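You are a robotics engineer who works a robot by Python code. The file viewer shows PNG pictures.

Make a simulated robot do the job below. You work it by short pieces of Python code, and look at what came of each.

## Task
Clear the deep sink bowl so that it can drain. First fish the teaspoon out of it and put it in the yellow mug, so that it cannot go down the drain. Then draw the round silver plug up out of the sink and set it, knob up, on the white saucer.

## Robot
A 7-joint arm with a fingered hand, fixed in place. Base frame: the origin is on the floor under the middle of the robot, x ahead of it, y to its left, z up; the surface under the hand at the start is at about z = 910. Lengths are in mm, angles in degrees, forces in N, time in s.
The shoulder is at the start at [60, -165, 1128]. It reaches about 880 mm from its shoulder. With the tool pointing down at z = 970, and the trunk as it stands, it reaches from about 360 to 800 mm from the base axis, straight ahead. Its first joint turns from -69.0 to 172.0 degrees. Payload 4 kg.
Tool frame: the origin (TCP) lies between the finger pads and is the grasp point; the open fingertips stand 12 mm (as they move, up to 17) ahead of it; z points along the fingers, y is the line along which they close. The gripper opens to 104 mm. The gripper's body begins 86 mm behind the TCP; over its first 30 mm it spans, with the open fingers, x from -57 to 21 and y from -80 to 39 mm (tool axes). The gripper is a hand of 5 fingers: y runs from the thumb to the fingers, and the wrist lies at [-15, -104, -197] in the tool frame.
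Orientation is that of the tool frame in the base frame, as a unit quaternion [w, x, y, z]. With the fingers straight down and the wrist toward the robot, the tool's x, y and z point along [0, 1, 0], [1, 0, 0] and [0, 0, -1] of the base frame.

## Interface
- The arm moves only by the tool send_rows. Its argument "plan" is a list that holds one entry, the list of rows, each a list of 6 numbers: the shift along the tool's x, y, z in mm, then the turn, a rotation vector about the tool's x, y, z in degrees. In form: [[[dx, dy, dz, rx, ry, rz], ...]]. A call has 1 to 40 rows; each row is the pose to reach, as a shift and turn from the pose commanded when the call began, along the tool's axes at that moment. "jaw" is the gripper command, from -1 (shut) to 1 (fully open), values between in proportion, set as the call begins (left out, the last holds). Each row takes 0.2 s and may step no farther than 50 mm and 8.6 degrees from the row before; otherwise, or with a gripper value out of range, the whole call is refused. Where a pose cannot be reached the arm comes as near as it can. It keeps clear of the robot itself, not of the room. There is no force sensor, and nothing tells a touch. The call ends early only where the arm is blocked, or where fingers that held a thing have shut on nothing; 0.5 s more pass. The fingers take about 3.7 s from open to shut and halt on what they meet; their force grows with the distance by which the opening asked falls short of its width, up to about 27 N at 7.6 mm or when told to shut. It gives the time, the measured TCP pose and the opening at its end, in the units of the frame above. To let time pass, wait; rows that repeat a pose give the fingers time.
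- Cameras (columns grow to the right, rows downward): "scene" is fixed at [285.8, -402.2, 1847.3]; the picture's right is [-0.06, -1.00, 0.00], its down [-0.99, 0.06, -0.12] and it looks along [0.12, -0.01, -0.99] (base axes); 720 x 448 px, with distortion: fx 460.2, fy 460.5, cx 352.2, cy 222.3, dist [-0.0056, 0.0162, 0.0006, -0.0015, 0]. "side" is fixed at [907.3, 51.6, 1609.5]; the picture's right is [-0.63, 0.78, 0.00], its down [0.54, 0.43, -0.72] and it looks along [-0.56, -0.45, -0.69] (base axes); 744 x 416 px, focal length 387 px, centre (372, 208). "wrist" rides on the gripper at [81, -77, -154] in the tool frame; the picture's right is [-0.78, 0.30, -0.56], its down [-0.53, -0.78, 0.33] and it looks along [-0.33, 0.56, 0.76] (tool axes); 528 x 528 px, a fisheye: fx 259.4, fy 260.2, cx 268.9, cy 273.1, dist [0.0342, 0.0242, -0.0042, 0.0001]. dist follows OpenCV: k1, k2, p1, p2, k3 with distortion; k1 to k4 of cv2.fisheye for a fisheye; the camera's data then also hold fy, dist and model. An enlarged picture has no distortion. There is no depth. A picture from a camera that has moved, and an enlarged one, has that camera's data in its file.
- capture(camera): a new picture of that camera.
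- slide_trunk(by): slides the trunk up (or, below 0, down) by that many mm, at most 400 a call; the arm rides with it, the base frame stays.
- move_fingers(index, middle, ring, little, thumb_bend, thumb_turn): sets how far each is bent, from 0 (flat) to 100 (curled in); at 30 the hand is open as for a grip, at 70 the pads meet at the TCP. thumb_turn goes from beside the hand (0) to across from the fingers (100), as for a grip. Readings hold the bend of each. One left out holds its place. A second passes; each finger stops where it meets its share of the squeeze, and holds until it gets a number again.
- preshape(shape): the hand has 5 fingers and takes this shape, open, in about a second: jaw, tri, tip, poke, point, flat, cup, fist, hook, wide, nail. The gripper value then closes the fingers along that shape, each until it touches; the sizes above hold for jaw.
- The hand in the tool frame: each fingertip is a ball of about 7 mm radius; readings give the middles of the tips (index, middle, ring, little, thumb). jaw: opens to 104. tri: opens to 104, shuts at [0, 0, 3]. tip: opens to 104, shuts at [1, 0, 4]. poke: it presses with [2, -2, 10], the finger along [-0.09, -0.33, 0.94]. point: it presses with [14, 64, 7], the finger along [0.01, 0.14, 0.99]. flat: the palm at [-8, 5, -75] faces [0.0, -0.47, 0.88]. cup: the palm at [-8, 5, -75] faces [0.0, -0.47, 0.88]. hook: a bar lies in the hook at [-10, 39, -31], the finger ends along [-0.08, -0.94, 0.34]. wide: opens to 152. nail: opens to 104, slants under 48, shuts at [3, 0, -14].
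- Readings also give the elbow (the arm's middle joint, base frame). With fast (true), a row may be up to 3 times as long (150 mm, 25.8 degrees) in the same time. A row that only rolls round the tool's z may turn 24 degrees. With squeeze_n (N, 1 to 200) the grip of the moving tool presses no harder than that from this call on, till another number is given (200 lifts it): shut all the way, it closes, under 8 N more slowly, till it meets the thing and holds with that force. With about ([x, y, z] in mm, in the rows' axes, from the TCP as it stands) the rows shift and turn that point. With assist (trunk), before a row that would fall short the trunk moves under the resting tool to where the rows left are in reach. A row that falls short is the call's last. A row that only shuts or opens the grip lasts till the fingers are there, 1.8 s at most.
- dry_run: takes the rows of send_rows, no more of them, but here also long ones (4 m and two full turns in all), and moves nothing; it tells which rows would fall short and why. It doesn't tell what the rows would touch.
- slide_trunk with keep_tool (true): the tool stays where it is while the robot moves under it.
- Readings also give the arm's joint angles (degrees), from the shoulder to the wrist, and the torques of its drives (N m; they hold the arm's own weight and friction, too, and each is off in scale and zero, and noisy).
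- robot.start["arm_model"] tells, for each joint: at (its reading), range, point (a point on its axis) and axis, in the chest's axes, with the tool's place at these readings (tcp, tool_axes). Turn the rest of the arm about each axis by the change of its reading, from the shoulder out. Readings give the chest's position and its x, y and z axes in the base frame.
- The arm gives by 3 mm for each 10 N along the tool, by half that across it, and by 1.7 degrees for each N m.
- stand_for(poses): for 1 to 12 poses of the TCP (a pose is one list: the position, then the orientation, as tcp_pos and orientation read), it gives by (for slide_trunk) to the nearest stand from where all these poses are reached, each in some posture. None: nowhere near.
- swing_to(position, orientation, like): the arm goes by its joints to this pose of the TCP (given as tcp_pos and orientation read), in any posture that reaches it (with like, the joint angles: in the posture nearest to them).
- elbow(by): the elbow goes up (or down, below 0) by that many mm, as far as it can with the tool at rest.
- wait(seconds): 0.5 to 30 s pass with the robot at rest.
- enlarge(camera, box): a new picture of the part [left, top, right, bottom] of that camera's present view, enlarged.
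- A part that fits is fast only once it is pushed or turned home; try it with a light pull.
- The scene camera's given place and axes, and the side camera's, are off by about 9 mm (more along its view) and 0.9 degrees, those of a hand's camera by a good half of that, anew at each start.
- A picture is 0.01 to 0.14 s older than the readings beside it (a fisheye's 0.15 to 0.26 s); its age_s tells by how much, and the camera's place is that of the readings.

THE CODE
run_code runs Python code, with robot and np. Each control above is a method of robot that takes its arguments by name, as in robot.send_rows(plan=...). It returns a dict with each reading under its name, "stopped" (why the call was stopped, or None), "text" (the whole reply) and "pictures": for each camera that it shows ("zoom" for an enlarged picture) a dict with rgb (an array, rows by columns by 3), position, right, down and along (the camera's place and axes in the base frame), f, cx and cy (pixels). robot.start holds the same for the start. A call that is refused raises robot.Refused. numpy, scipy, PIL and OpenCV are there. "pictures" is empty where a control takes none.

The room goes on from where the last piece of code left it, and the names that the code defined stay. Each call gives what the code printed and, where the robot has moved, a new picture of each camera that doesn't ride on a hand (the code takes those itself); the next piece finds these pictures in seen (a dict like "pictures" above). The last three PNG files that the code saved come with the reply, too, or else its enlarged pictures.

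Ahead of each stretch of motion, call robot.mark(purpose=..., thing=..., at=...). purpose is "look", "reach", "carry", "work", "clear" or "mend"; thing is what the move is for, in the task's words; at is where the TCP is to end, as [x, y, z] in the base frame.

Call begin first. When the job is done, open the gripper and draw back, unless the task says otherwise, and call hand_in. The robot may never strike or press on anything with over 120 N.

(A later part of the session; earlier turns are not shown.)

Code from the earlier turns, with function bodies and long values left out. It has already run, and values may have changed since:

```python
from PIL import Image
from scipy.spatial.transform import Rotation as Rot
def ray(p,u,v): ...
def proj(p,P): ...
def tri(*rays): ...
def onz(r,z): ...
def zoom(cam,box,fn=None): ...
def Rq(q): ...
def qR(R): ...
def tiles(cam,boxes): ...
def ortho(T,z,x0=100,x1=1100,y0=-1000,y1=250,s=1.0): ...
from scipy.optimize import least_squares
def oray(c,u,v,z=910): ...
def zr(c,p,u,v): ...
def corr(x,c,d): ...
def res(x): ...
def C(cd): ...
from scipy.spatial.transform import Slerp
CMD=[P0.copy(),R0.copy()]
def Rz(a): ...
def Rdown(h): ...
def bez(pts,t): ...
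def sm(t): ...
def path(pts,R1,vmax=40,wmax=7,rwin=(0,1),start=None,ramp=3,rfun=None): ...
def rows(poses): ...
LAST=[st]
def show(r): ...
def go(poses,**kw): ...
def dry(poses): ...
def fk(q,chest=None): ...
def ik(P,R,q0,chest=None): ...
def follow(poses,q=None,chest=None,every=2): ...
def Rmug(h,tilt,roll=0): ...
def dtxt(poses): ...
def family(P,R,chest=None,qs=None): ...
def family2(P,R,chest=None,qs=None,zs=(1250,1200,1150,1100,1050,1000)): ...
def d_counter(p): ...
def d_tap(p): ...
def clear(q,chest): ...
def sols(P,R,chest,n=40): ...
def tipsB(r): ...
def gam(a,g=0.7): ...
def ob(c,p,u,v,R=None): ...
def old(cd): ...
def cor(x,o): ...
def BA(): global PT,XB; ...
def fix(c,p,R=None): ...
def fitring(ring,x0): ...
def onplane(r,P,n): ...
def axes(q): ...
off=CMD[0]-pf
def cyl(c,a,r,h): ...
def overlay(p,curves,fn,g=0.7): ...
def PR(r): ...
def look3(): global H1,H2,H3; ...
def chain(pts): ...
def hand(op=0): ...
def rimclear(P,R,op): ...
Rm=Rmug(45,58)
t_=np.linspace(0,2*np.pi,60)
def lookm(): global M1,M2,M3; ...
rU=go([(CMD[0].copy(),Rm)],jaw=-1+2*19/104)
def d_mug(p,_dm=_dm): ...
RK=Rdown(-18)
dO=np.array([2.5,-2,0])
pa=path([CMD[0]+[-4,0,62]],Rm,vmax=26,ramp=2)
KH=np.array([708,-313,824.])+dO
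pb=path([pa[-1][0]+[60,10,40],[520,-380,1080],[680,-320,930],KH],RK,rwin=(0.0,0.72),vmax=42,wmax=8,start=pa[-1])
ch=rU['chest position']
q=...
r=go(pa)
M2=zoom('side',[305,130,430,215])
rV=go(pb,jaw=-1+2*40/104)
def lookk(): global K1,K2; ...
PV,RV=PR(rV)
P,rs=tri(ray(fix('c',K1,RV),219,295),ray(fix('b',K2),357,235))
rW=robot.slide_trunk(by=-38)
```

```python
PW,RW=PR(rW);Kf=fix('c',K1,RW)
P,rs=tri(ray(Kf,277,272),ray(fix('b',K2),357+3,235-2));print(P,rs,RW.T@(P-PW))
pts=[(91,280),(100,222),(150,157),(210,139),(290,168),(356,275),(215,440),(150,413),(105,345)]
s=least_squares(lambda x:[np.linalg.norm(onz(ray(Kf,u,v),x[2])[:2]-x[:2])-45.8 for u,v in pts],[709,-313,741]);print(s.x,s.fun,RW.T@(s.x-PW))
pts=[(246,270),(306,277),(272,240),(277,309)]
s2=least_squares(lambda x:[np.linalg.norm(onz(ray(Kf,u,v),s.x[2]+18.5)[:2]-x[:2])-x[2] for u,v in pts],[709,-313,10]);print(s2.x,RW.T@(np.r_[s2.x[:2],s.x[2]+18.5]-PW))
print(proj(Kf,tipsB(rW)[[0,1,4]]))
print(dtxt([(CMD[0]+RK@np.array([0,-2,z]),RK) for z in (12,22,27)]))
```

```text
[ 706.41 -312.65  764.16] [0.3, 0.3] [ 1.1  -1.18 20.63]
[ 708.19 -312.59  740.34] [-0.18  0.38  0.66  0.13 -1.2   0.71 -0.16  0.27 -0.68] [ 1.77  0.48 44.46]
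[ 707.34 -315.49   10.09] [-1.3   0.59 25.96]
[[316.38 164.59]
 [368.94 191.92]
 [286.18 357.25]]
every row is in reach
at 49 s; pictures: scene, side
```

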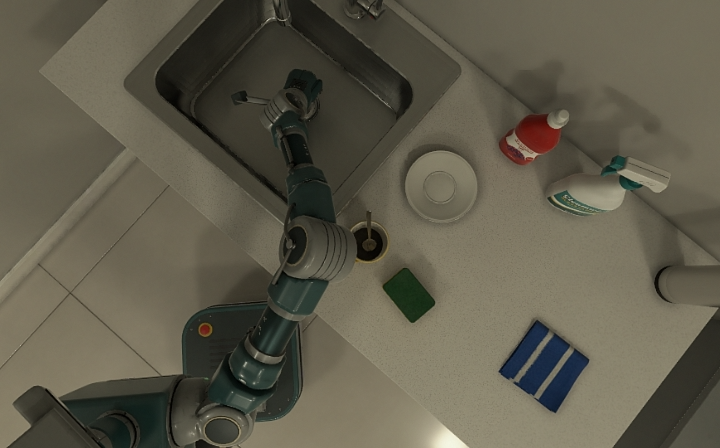

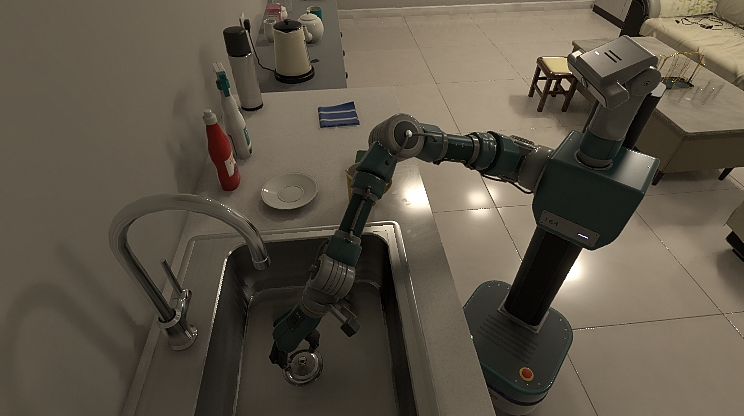

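```python
T=CMD[0]+RK@np.array([0,-2.0,24])
r=go(path([T],RK,vmax=12,ramp=2));print(clear(r['joint angles'],r['chest position']))
lookk();K0=K1;Image.fromarray(gam(K0['rgb'])).save('z3.png')
```

```text
stopped None
time 49.6
tcp_pos [706.2, -311.4, 760.4]
orientation [0.001, 0.81, 0.587, -0.001]
grip_width 39.5
bend [55.0, 55.0, 95.0, 96.0, 55.0, 100.0]
fingertips [[9.0, 25.7, 4.5], [-9.5, 27.4, 3.6], [-24.7, -7.2, -55.1], [-36.1, -9.9, -61.8], [-0.7, -27.1, 3.3]]
joint angles [-65.6, 144.3, 32.8, 72.5, 87.8, -33.9, 62.0]
joint torques [22.51, 2.54, 3.54, -5.02, -0.49, 0.43, 0.09]
elbow [321.0, -354.4, 1110.7]
chest position [3.9, -2.8, 1009.8]
err [-2.4   2.98 -1.6 ] [-0.16  0.03 -0.14]
[45, 79, 128]
at 50 s; pictures: scene, side, z1.png, z2.png, z3.png
```

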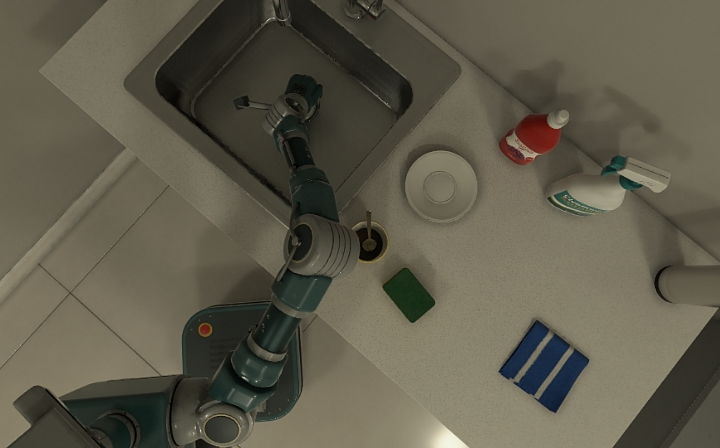

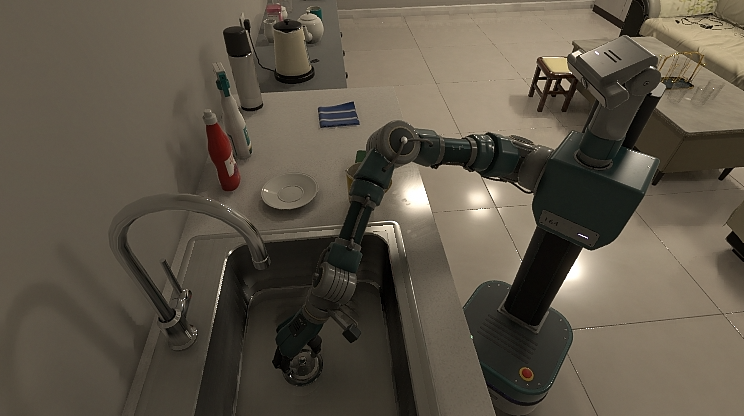

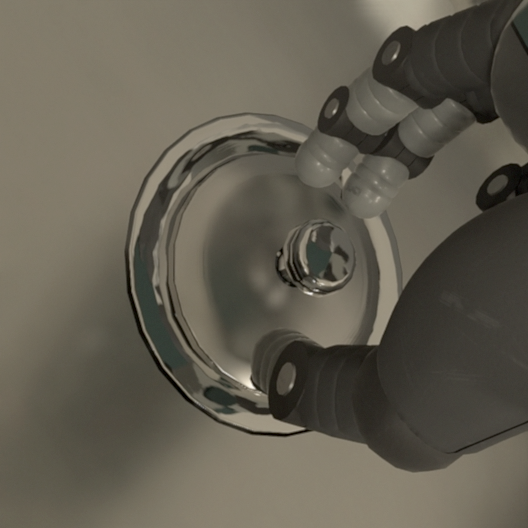

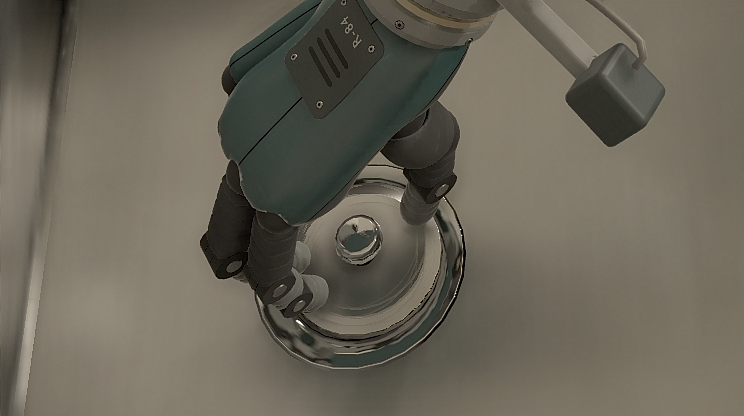

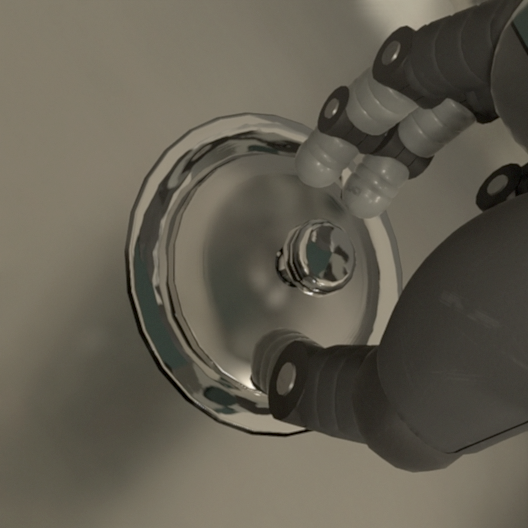

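```python
rX=go([(CMD[0].copy(),RK)],jaw=-1,squeeze_n=18);lookk()
```

```text
stopped None
time 51.5
tcp_pos [706.3, -311.5, 760.5]
orientation [0.001, 0.81, 0.587, -0.001]
grip_width 12.3
bend [66.0, 67.0, 98.0, 100.0, 65.0, 100.0]
fingertips [[9.2, 13.0, 4.3], [-9.8, 11.0, 3.9], [-25.0, -7.4, -60.5], [-36.1, -6.4, -67.2], [1.3, -12.9, 2.6]]
joint angles [-65.5, 144.3, 32.8, 72.5, 87.8, -33.8, 62.1]
joint torques [22.91, 2.43, 3.78, -4.7, -0.41, 0.38, 0.05]
elbow [322.6, -355.1, 1113.4]
chest position [4.0, -2.9, 1009.8]
err [-2.3   2.88 -1.5 ] [-0.16  0.03 -0.14]
at 52 s; pictures: scene, side, z1.png, z2.png
```

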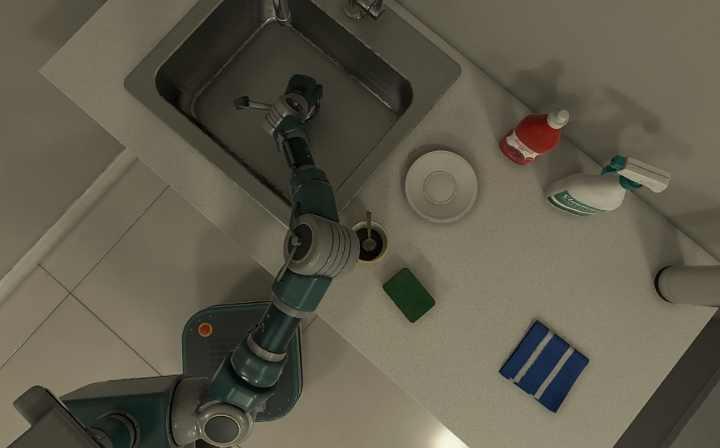

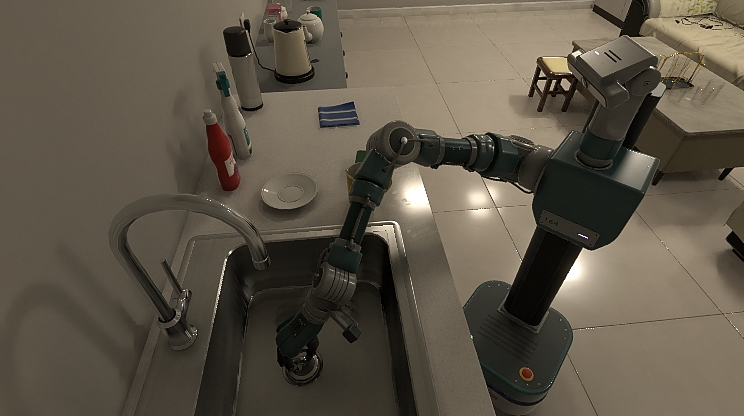

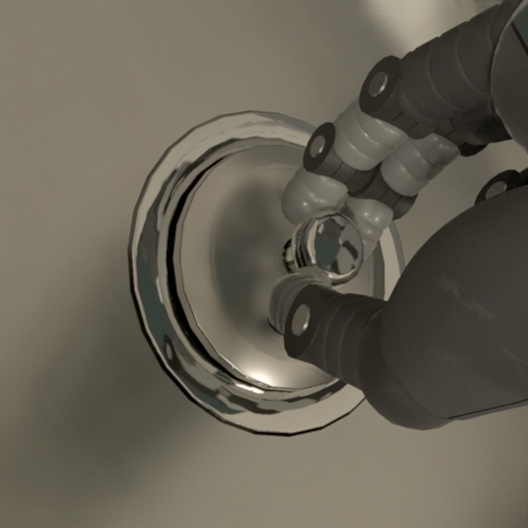

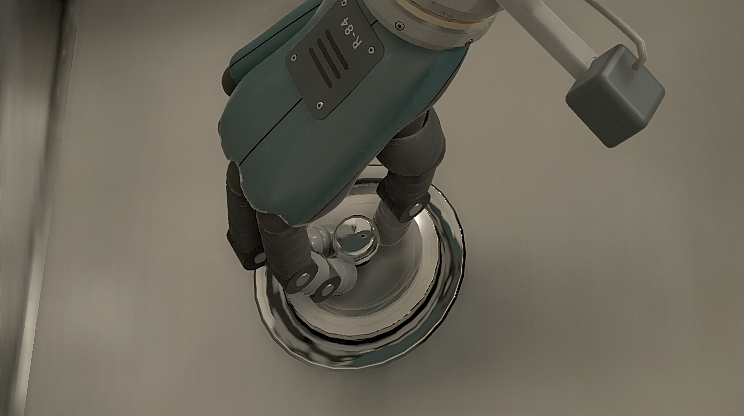

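```python
robot.mark(purpose='work',thing='round silver plug',at=[706,-311,820])
T=CMD[0].copy()
rY=go([(T+[0,0,k],RK) for k in (4,10,18,28,40,52,60)]);lookk()
```

```text
stopped None
time 53.4
tcp_pos [705.8, -311.3, 819.1]
orientation [0.001, 0.81, 0.587, -0.001]
grip_width 14.1
bend [67.0, 67.0, 100.0, 100.0, 64.0, 100.0]
fingertips [[9.3, 12.4, 4.3], [-9.8, 11.0, 3.9], [-25.4, -5.1, -65.6], [-36.7, -5.9, -71.2], [0.1, -14.1, 1.5]]
joint angles [-59.7, 143.0, 34.8, 73.6, 92.5, -39.6, 56.0]
joint torques [21.85, 3.44, 3.98, -5.2, -0.44, 0.45, 0.02]
elbow [306.8, -359.3, 1136.1]
chest position [3.9, -2.9, 1009.8]
err [-2.8   3.08 -2.9 ] [-0.16  0.03 -0.14]
at 53 s; pictures: scene, side, z1.png, z2.png
```

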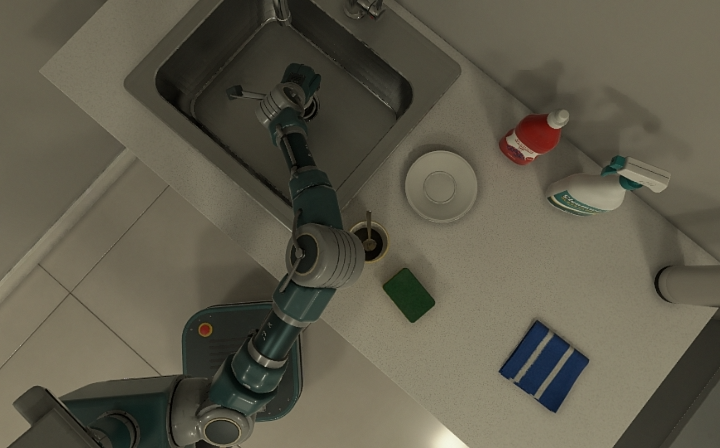

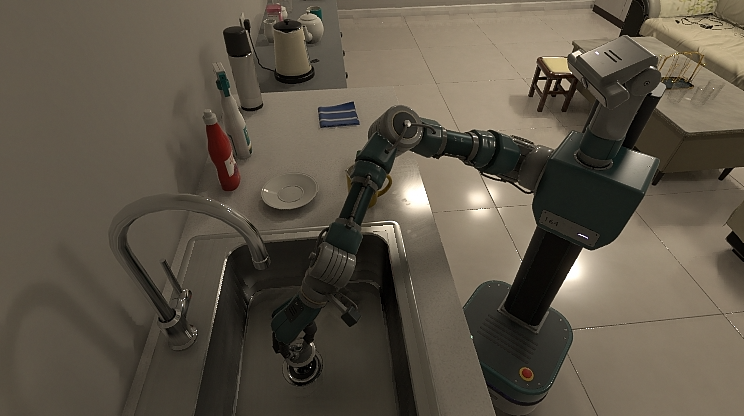

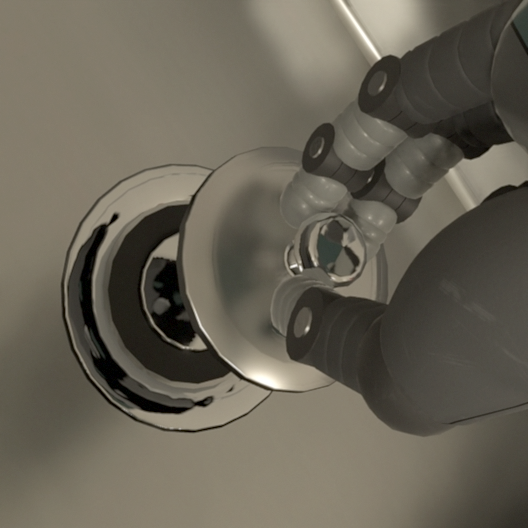

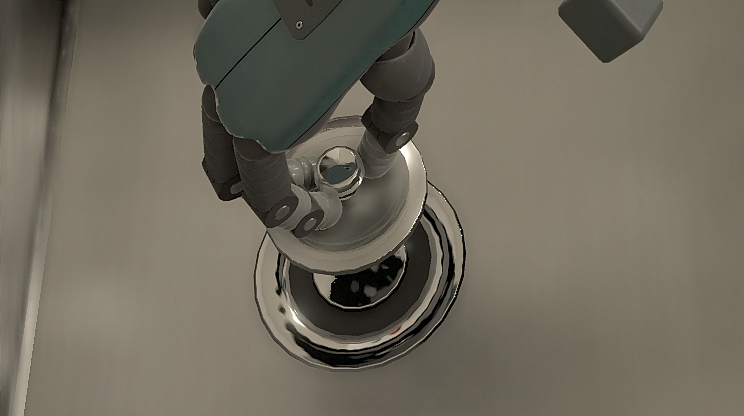

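```python
SA=np.array([445.1,-600.7,0]);RP=Rdown(-32);dO=np.array([3,-2.8,1.5])
PH_=SA+[0,0,985]+dO
pc=path([[680,-330,930],[560,-420,1040],PH_+[12,18,50],PH_],RP,rwin=(0.15,0.9),vmax=40)
print(len(pc),dtxt(pc+[(PH_-[0,0,48],RP)]))
q=np.array(rY['joint angles']);ch=rY['chest position']
disc=np.c_[34*np.cos(t_),34*np.sin(t_),0*t_-40]
for P,R in pc+[(PH_-[0,0,48],RP)]:
    q,_=ik(P-dO-off,R,q,ch)
    print(P.round(),q.round(),fk(q,ch)[2][3].round(),clear(q,ch),int(d_counter(P+disc).min()))
```

```text
14 every row is in reach
[ 705. -317.  834.] [-58. 142.  35.  74.  94. -41.  54.] [ 305. -364. 1141.] [62, 92, 82] 122
[ 695. -323.  859.] [-55. 140.  35.  76.  95. -43.  53.] [ 291. -372. 1152.] [67, 95, 74] 125
[ 677. -336.  891.] [-49. 137.  35.  79.  95. -47.  50.] [ 268. -387. 1165.] [76, 106, 68] 128
[ 656. -354.  920.] [-44. 133.  34.  82.  96. -50.  48.] [ 242. -403. 1173.] [84, 121, 65] 130
[ 633. -375.  945.] [-38. 130.  33.  84.  96. -54.  46.] [ 216. -417. 1177.] [89, 136, 73] 103
[ 609. -399.  967.] [-33. 126.  32.  86.  95. -58.  45.] [ 190. -432. 1177.] [95, 125, 94] 71
[ 585. -424.  984.] [-27. 123.  30.  88.  94. -62.  44.] [ 165. -445. 1173.] [100, 121, 121] 47
[ 560. -452.  998.] [-21. 119.  28.  88.  93. -66.  42.] [ 141. -457. 1163.] [100, 122, 156] 46
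[ 535. -482. 1009.] [-15. 115.  26.  88.  90. -70.  40.] [ 120. -469. 1149.] [95, 130, 181] 56
[ 511. -513. 1015.] [ -9. 110.  24.  88.  88. -74.  37.] [ 101. -480. 1129.] [95, 128, 209] 62
[ 488. -545. 1016.] [ -3. 105.  23.  87.  84. -78.  33.] [  87. -490. 1104.] [102, 115, 239] 63
[ 465. -577. 1009.] [  3.  98.  22.  85.  79. -83.  27.] [  79. -499. 1068.] [111, 91, 272] 56
[ 452. -597.  997.] [  6.  93.  24.  85.  74. -86.  23.] [  79. -503. 1036.] [100, 65, 292] 44
[ 448. -604.  986.] [  7.  89.  25.  85.  71. -88.  22.] [  80. -504. 1017.] [92, 49, 299] 34
[ 448. -604.  938.] [  4.  80.  30.  89.  63. -89.  20.] [  84. -500.  964.] [52, -2, 300] 0
at 53 s; pictures: scene, side
```

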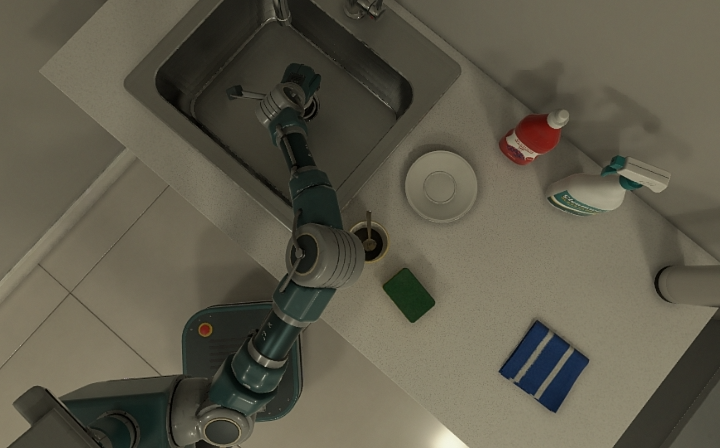

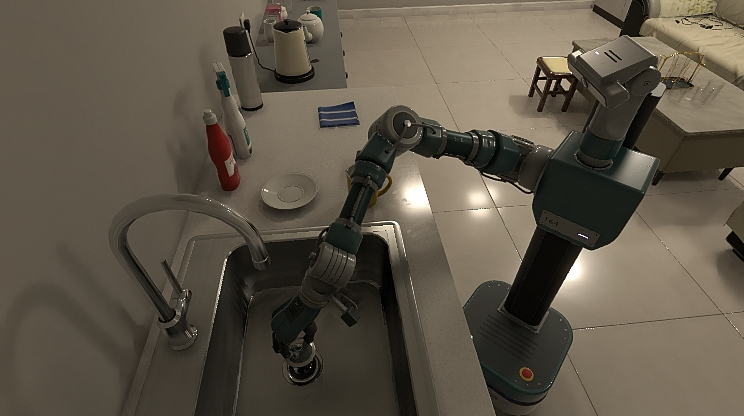

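```python
def sim(segs):
    q=np.array(rY['joint angles']);ch=np.array(rY['chest position']);m=[]
    for s in segs:
        if np.isscalar(s):
            for k in range(4): ch=ch+[0,0,s/4];m.append(clear(q,ch))
            continue
        for P,R in s:
            q,_=ik(P-dO-off,R,q,ch);m.append(clear(q,ch))
    print('min',np.min(m,0),q.round(),fk(q,ch)[2][3].round())
for h in (10,-18,-45,-70):
    R_=Rdown(h);a=path([[680,-330,930],[560,-420,1040],PH_+[12,18,50],PH_],R_,rwin=(0.15,0.9),vmax=40)
    print(h,end=' ');sim([a,[(PH_-[0,0,24],R_),(PH_-[0,0,45],R_)]])
for up in (100,130):
  for h in (-18,-32):
    R_=Rdown(h)
    a=path([[700,-320,860],[630,-372,990-up]],RK,vmax=36,ramp=2)
    b=path([[560,-450,1020],PH_+[15,20,40],PH_],R_,vmax=40,start=(a[-1][0]+[0,0,up],RK))
    print(up,h,len(a),len(b),end=' ');sim([a,up,b,[(PH_-[0,0,24],R_),(PH_-[0,0,45],R_)]])
```

```text
10 min [62 44 65] [-15.  89.  41.  71.  98. -82. -29.] [  79. -504. 1012.]
-18 min [54  5 65] [ -1.  82.  35.  84.  73. -86.   5.] [  79. -502.  972.]
-45 min [57  2 65] [ 12.  81.  20.  91.  56. -93.  35.] [  91. -501.  970.]
-70 min [61 62 66] [  4. 110.  -2.  91.  75. -79.  73.] [  76. -484. 1125.]
100 -18 5 10 min [53 48 52] [-12.  72.  38.  89.  67. -77.   4.] [  59. -491. 1016.]
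100 -32 5 10 min [53 45 52] [-10.  72.  36.  93.  57. -80.  21.] [  61. -490. 1013.]
130 -18 5 10 min [36 62 52] [-16.  71.  38.  89.  67. -73.   4.] [  51. -488. 1038.]
130 -32 5 10 min [36 62 52] [-14.  70.  36.  93.  57. -76.  22.] [  53. -487. 1035.]
at 53 s; pictures: none, as the robot has not moved
```

```python
RP=Rdown(-75)
pc=path([[680,-330,930],[560,-420,1040],PH_+[12,18,50],PH_],RP,rwin=(0.1,0.9),vmax=40)
sim([pc,[(PH_-[0,0,24],RP),(PH_-[0,0,45],RP)]]);t=dtxt(pc+[(PH_-[0,0,48],RP)]);print(len(pc),t)
if t.startswith('every'):
    robot.mark(purpose='carry',thing='round silver plug',at=[445,-601,942])
    rZ=go(pc);print(clear(rZ['joint angles'],rZ['chest position']))
    def looks():
        global S1,S2,S3
        S1=zoom('wrist',[150,200,370,420]);Image.fromarray(gam(S1['rgb'])).save('z1.png')
        S2=zoom('side',[232,148,352,216]);Image.fromarray(gam(S2['rgb'])).save('z2.png')
        S3=zoom('scene',[375,145,505,228]);Image.fromarray(gam(S3['rgb'])).save('z3.png')
    looks()
```

```text
min [59 62 66] [ -0. 113.  -2.  90.  77. -79.  78.] [  84. -476. 1143.]
15 every row is in reach
stopped None
time 57.0
tcp_pos [445.0, -601.9, 986.7]
orientation [0.003, 0.992, 0.13, 0.001]
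grip_width 12.3
bend [67.0, 67.0, 100.0, 100.0, 65.0, 100.0]
fingertips [[9.3, 12.4, 4.3], [-9.8, 11.0, 3.9], [-25.4, -5.1, -65.6], [-36.7, -5.9, -71.2], [0.1, -14.1, 1.5]]
joint angles [-0.9, 116.5, 2.3, 86.5, 80.4, -81.9, 74.9]
joint torques [9.75, 11.63, 4.91, -3.2, -0.72, 0.27, 0.08]
elbow [83.1, -467.0, 1161.8]
chest position [1.7, -4.1, 1009.5]
err [-3.1  1.6  0.2] [-0.33 -0.16 -0.07]
[89, 109, 242]
at 57 s; pictures: scene, side, z1.png, z2.png, z3.png
```

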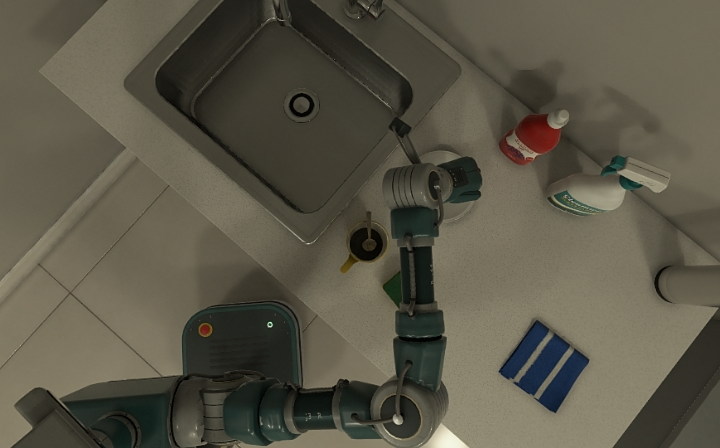

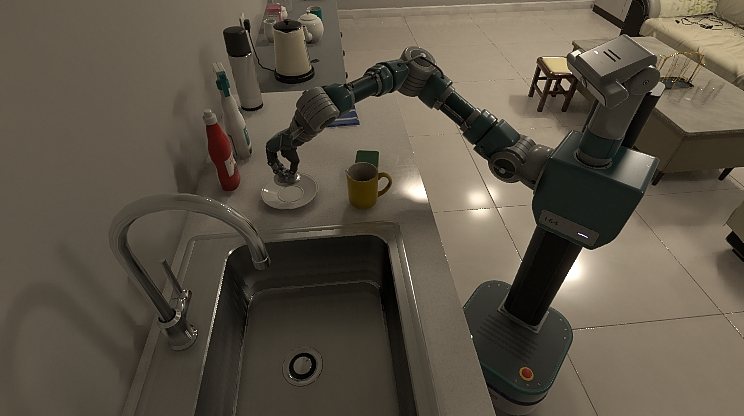

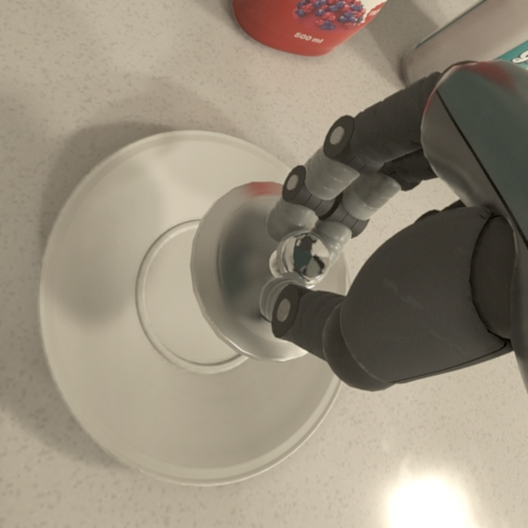

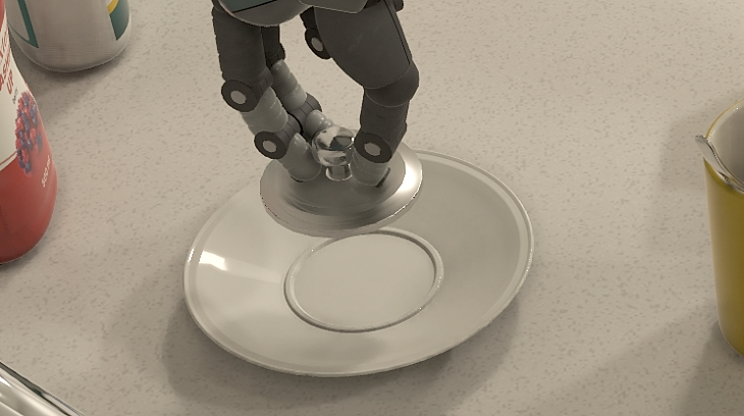

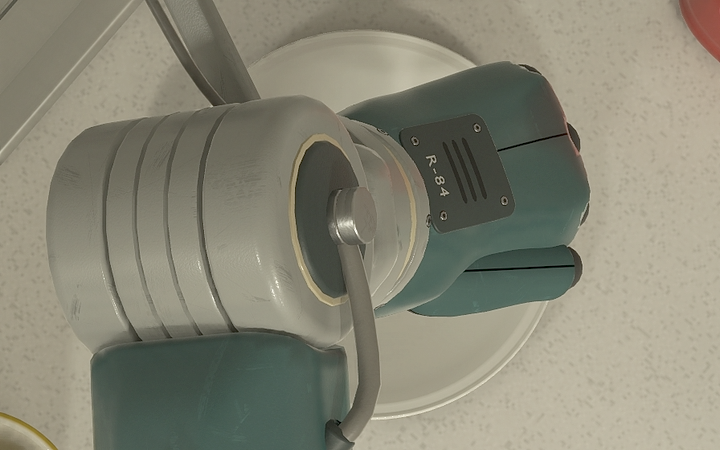

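```python
PZ,RZ=PR(rZ);Wf=fix('c',S1,RZ);Sf=fix('b',S2)
def fitcirc(ring,x0,rad=None):
    def f(x):
        n=np.array([x[3],x[4],1.]);n/=np.linalg.norm(n)
        return [np.linalg.norm(onplane(ray(p,u,v),x[:3],n)-x[:3])-(rad or x[5]) for p,l in ring for u,v in l]+[1e-3*(x[5]-33)]
    s=least_squares(f,x0);return s.x,s.fun
print('disc',fitcirc([(Wf,[(190,258),(200,220),(225,192),(262,181),(205,320),(240,352),(280,361),(351,275)]),(Sf,[(260,190),(266,213),(290,230),(330,238),(380,229),(410,207),(423,177),(412,150),(272,162)])],[445,-601,974,0,0,33]))
print('ring',fitring([(Wf,[(135,286),(150,245),(195,218),(150,339),(205,374),(240,366)]),(Sf,[(284,286),(444,276),(355,332),(385,227)])],[445,-601,918,34]))
print('rim',fitring([(Wf,[(38,300),(190,130),(205,486),(80,180),(90,440),(320,428)]),(Sf,[(184,280),(534,245),(330,377)])],[445,-601,931,75]))
print(proj(Sf,tipsB(rZ)[[0,1,4]]))
D1=zoom('side',[268,345,338,390]);Image.fromarray(gam(D1['rgb'],.55)).save('z1.png')
D2=zoom('scene',[268,82,336,128]);Image.fromarray(gam(D2['rgb'],.55)).save('z2.png')
```

```text
disc (array([ 444.48, -601.71,  972.21,    0.07,    0.06,   33.82]), array([-0.36, -0.92, -1.36, -1.67,  1.21,  1.51,  1.57,  0.68,  1.34,
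        1.7 ,  0.37, -0.53, -0.2 , -0.74, -1.15, -1.9 ,  0.44,  0.  ]))
ring (array([ 443.68, -599.82,  918.03,   34.73]), array([ 0.13, -0.46, -1.04, -0.  ,  1.13,  1.42,  1.69, -1.94, -0.09,
       -0.84]))
rim (array([ 443.18, -599.96,  930.65,   75.1 ]), array([-0.39, -1.77,  0.45, -0.28,  1.07,  1.08,  1.66, -2.25,  0.43]))
[[302.17 167.69]
 [330.16 141.45]
 [367.55 165.97]]
at 57 s; pictures: z1.png, z2.png
```

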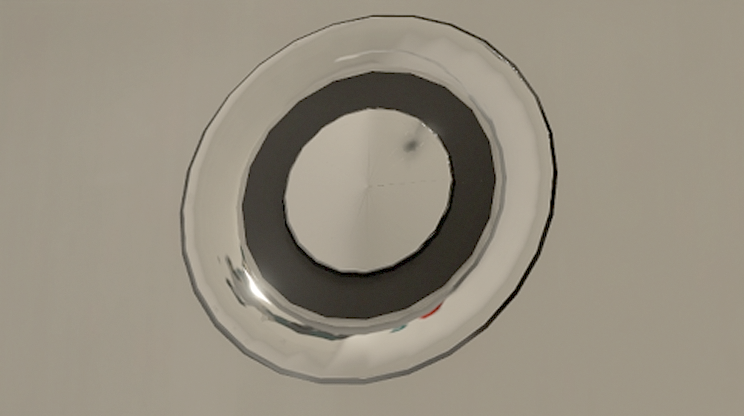

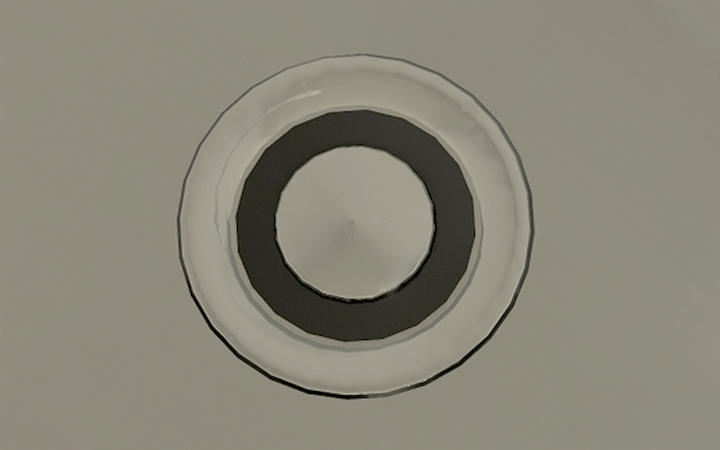

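```python
print('seat',fitring([(fix('b',D1),[(285,200),(453,180),(378,108),(358,272)]),(fix('a',D2),[(275,222),(432,222),(353,146),(353,298)])],[709,-313,742,20]))
print('flange',fitring([(fix('b',D1),[(181,220),(557,175),(395,15),(345,385)]),(fix('a',D2),[(177,225),(535,230),(357,54),(355,399)])],[709,-313,742,45]))
wp=[(190,258),(200,220),(225,192),(262,181),(205,320),(240,352),(280,361),(351,275)]
sp=[(260,190),(266,213),(290,230),(330,238),(380,229),(410,207),(423,177),(412,150),(272,162)]
print(fitcirc([(Wf,wp)],[445,-601,974,0,0,33],33.7));print(fitcirc([(Sf,sp)],[445,-601,974,0,0,33],33.7))
print('rim wrist only',fitcirc([(Wf,[(38,300),(190,130),(205,486),(78,178),(90,440),(320,428)])],[445,-601,931,0,0,75],74.7))
print('ring wrist only',fitcirc([(Wf,[(135,286),(150,245),(195,218),(150,339),(205,374),(240,366)])],[445,-601,918,0,0,34],34.5))
```

```text
seat (array([ 710.3 , -312.7 ,  742.86,   20.23]), array([ 0.21,  0.14,  0.1 ,  0.09, -0.13, -0.18, -0.15, -0.09]))
flange (array([ 710.31, -313.04,  739.92,   45.81]), array([-0.04, -0.07,  0.04,  0.04,  0.09,  0.08, -0.08, -0.06]))
(array([ 443.34, -600.4 ,  972.48,    0.07,    0.09,   33.  ]), array([-0.22,  0.04,  0.16, -0.11,  0.17, -0.02, -0.05,  0.02,  0.  ]))
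(array([ 448.94, -597.73,  976.07,    0.02,    0.04,   33.  ]), array([-0.1 ,  0.38, -0.22, -0.25,  0.42, -0.16, -0.15,  0.13, -0.07,
        0.  ]))
rim wrist only (array([ 443.75, -598.56,  931.94,    0.01,   -0.05,   33.  ]), array([-0.74, -0.14, -0.51,  0.43,  0.79,  0.14,  0.  ]))
ring wrist only (array([ 443.75, -597.86,  921.24,    0.03,   -0.04,   33.  ]), array([ 0.2 , -0.13,  0.03, -0.17,  0.11, -0.05,  0.  ]))
at 57 s; pictures: none, as the robot has not moved
```

```python
RP2=Rot.from_rotvec([0.045,-0.03,0]).as_matrix()@RP
T=CMD[0]+[0,0.3,-52];S_=CMD[0].copy();sl=Slerp([0,1],Rot.from_matrix([RP,RP2]))
p=[(S_+(T-S_)*f,sl(min(1,f*1.2)).as_matrix()) for f in (.15,.42,.68,.86,.95,1)]
print(dtxt(p))
robot.mark(purpose='carry',thing='round silver plug',at=[445,-601,935])
r1=go(p);print(clear(r1['joint angles'],r1['chest position']));looks()
```

```text
every row is in reach
stopped None
time 58.7
tcp_pos [443.2, -600.6, 934.2]
orientation [-0.017, 0.991, 0.13, 0.017]
grip_width 12.4
bend [67.0, 68.0, 100.0, 100.0, 65.0, 100.0]
fingertips [[9.3, 12.4, 4.3], [-10.6, 10.9, 3.8], [-25.4, -5.1, -65.6], [-36.7, -5.9, -71.2], [-0.2, -14.3, 3.3]]
joint angles [1.7, 110.7, -2.0, 89.7, 76.6, -79.1, 78.2]
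joint torques [6.96, 10.98, 4.46, -2.46, -0.28, 0.1, 0.01]
elbow [77.5, -481.5, 1128.8]
chest position [1.4, -3.9, 1009.6]
err [-4.9  2.6 -0.3] [-0.39  0.04 -0.06]
[60, 55, 249]
at 59 s; pictures: scene, side, z1.png, z2.png, z3.png
```

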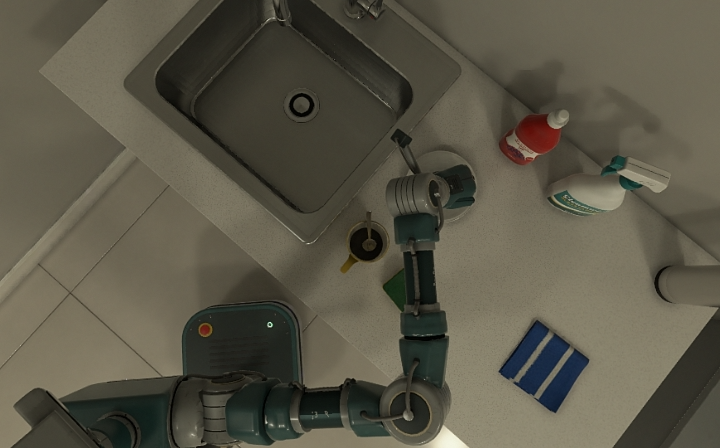

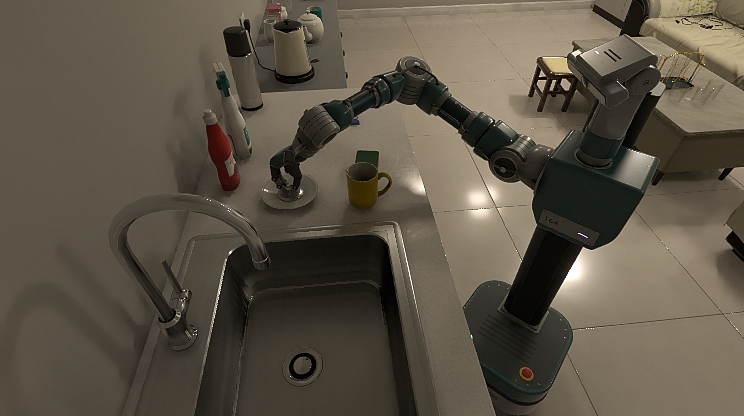

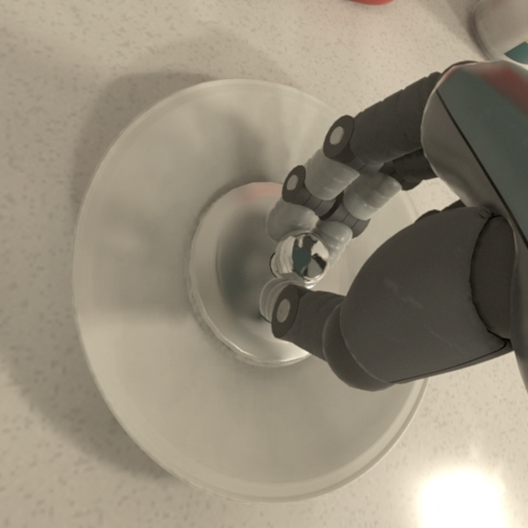

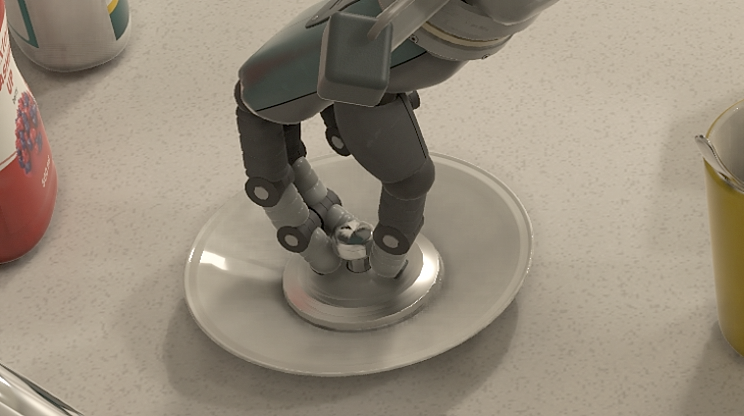

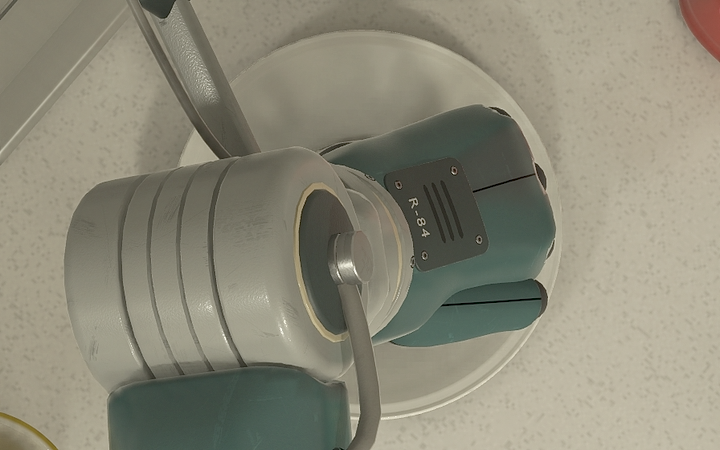

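```python
robot.mark(purpose='clear',thing='round silver plug',at=[425,-585,1090])
r2=go([(CMD[0].copy(),CMD[1])],jaw=-1+2*38/104);looks()
```

```text
stopped None
time 61.4
tcp_pos [445.1, -603.2, 936.1]
orientation [-0.013, 0.991, 0.129, 0.019]
grip_width 39.8
bend [55.0, 54.0, 95.0, 96.0, 54.0, 100.0]
fingertips [[9.1, 25.2, 4.1], [-9.8, 26.8, 3.4], [-25.1, -7.8, -55.0], [-35.5, -8.5, -61.8], [-0.1, -26.7, 2.6]]
joint angles [1.6, 110.8, -1.9, 89.7, 76.4, -79.0, 78.3]
joint torques [5.35, 9.76, 3.56, -1.05, 0.62, -0.15, 0.03]
elbow [77.2, -485.0, 1130.1]
chest position [1.2, -3.8, 1009.5]
err [-3.   0.   1.6] [-0.81 -0.24 -0.18]
at 61 s; pictures: scene, side, z1.png, z2.png, z3.png
```

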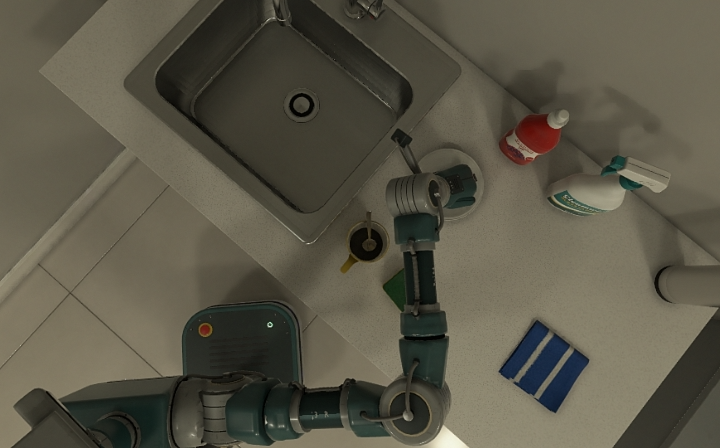

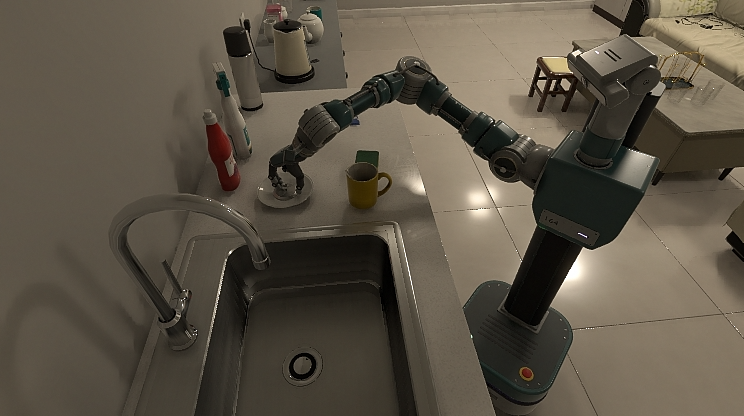

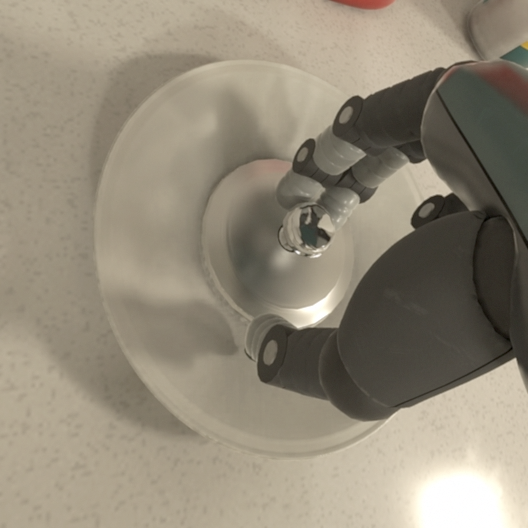

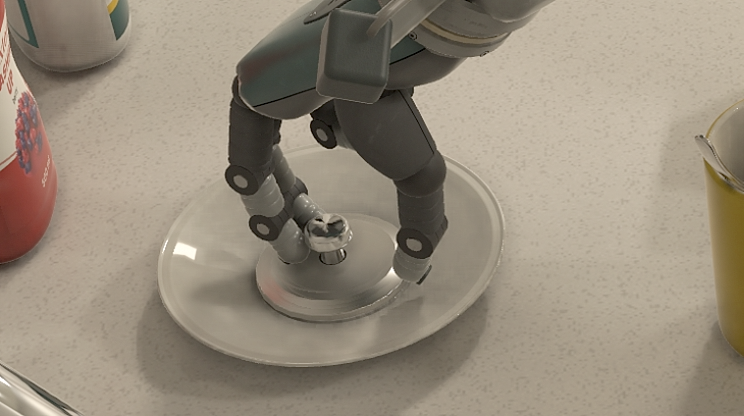

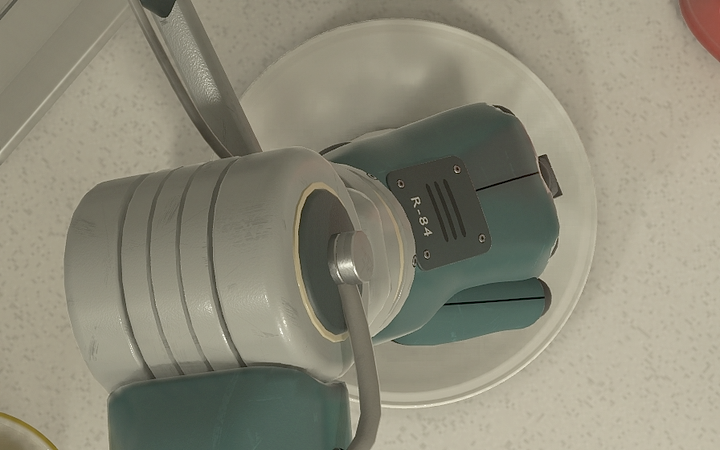

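```python
T=CMD[0].copy();yv=RP[:,1]
r3=go([(T+yv*y+[0,0,z],RP2) for y,z in ((1,2.6),(4.5,4.6),(9.5,7),(12.5,14),(13,30),(13,45))]);looks()
```

```text
stopped None
time 63.0
tcp_pos [450.0, -614.7, 976.4]
orientation [-0.02, 0.991, 0.13, 0.018]
grip_width 39.4
bend [55.0, 56.0, 95.0, 96.0, 54.0, 100.0]
fingertips [[9.1, 25.2, 4.1], [-9.3, 26.5, 4.1], [-25.1, -7.8, -55.0], [-35.5, -8.5, -61.8], [-0.1, -26.7, 2.6]]
joint angles [-2.0, 113.9, 3.5, 83.0, 81.0, -80.2, 72.6]
joint torques [8.79, 11.87, 5.09, -3.13, -0.62, 0.22, -0.01]
elbow [84.0, -474.2, 1149.2]
chest position [1.5, -4.0, 1009.5]
err [-1.46  1.06 -3.1 ] [-0.04 -0.03 -0.05]
at 63 s; pictures: scene, side, z1.png, z2.png, z3.png
```

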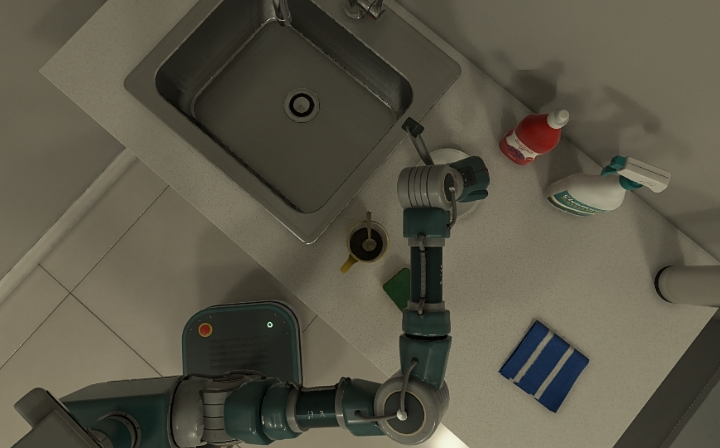

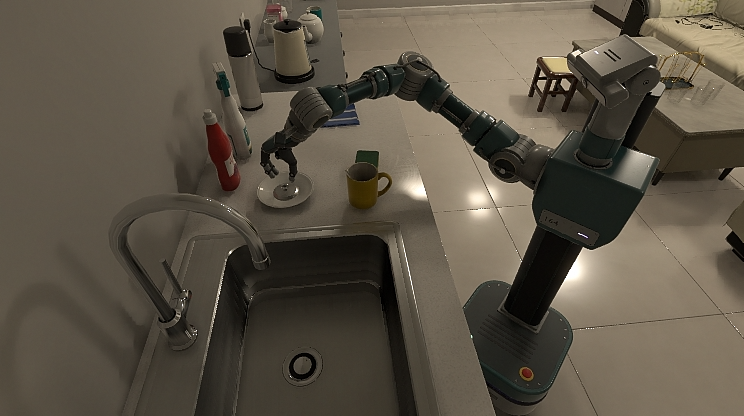

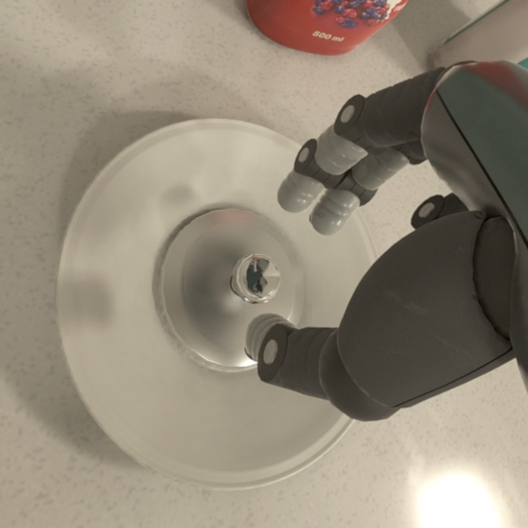

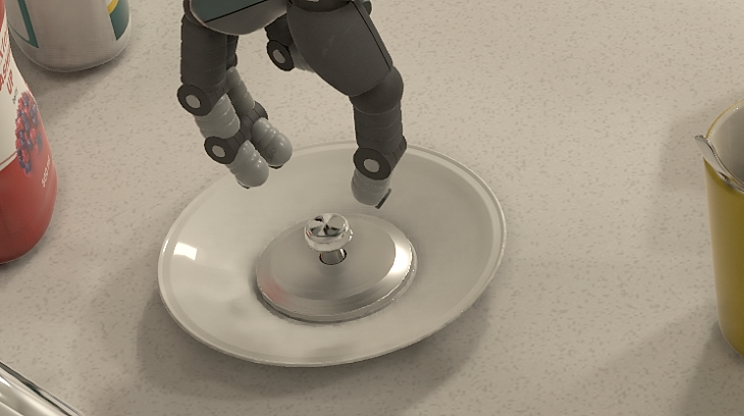

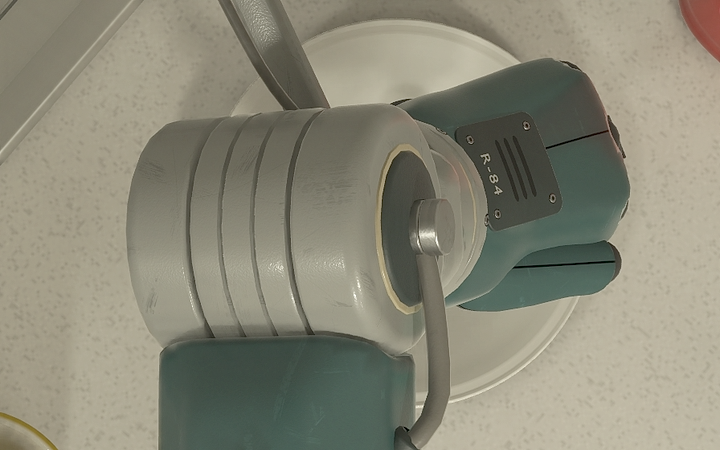

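```python
END=np.array([375,-610,1110.])
p=path([CMD[0]+[-15,3,70],END],RP2,vmax=24,ramp=3)
q=np.array(r3['joint angles']);m=[]
for P,R in p:
    q,_=ik(P-dO-off,R,q,r3['chest position']);m.append(clear(q,r3['chest position']))
t=dtxt(p);print(len(p),t,np.min(m,0))
if t.startswith('every') and np.min(m)>40:
    robot.mark(purpose='clear',thing='round silver plug',at=[373,-609,1108])
    r4=go(p,jaw=1,squeeze_n=200)
    L1=zoom('side',[240,150,410,230]);Image.fromarray(gam(L1['rgb'])).save('z1.png')
    L2=zoom('scene',[320,135,520,285]);Image.fromarray(gam(L2['rgb'])).save('z2.png')
    Image.fromarray(gam(robot.capture(camera='wrist')['pictures']['wrist']['rgb'])).save('z3.png')
    print(fitcirc([(fix('b',S2),[(158,272),(507,236),(305,367),(350,141),(470,170),(200,335),(450,325)])],[445,-601,931,0,0,75],74.7)[0])
```

```text
9 every row is in reach [103 106 255]
stopped None
time 65.2
tcp_pos [370.4, -608.3, 1108.2]
orientation [-0.019, 0.991, 0.13, 0.018]
grip_width 98.2
bend [31.0, 30.0, 95.0, 96.0, 33.0, 97.0]
fingertips [[9.1, 56.9, 3.1], [-8.7, 58.9, 3.6], [-25.1, -7.8, -55.0], [-35.5, -8.5, -61.8], [-0.2, -60.2, 1.7]]
joint angles [15.2, 120.4, 2.1, 80.4, 86.4, -93.8, 60.8]
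joint torques [6.37, 10.99, 4.43, -2.47, -0.7, 0.33, 0.07]
elbow [33.3, -461.0, 1183.0]
chest position [0.9, -4.3, 1012.2]
err [-4.6  1.7 -1.8] [-0.15 -0.04 -0.06]
[ 446.3  -616.02  928.61   -0.01    0.01   33.  ]
at 65 s; pictures: scene, side, z1.png, z2.png, z3.png
```

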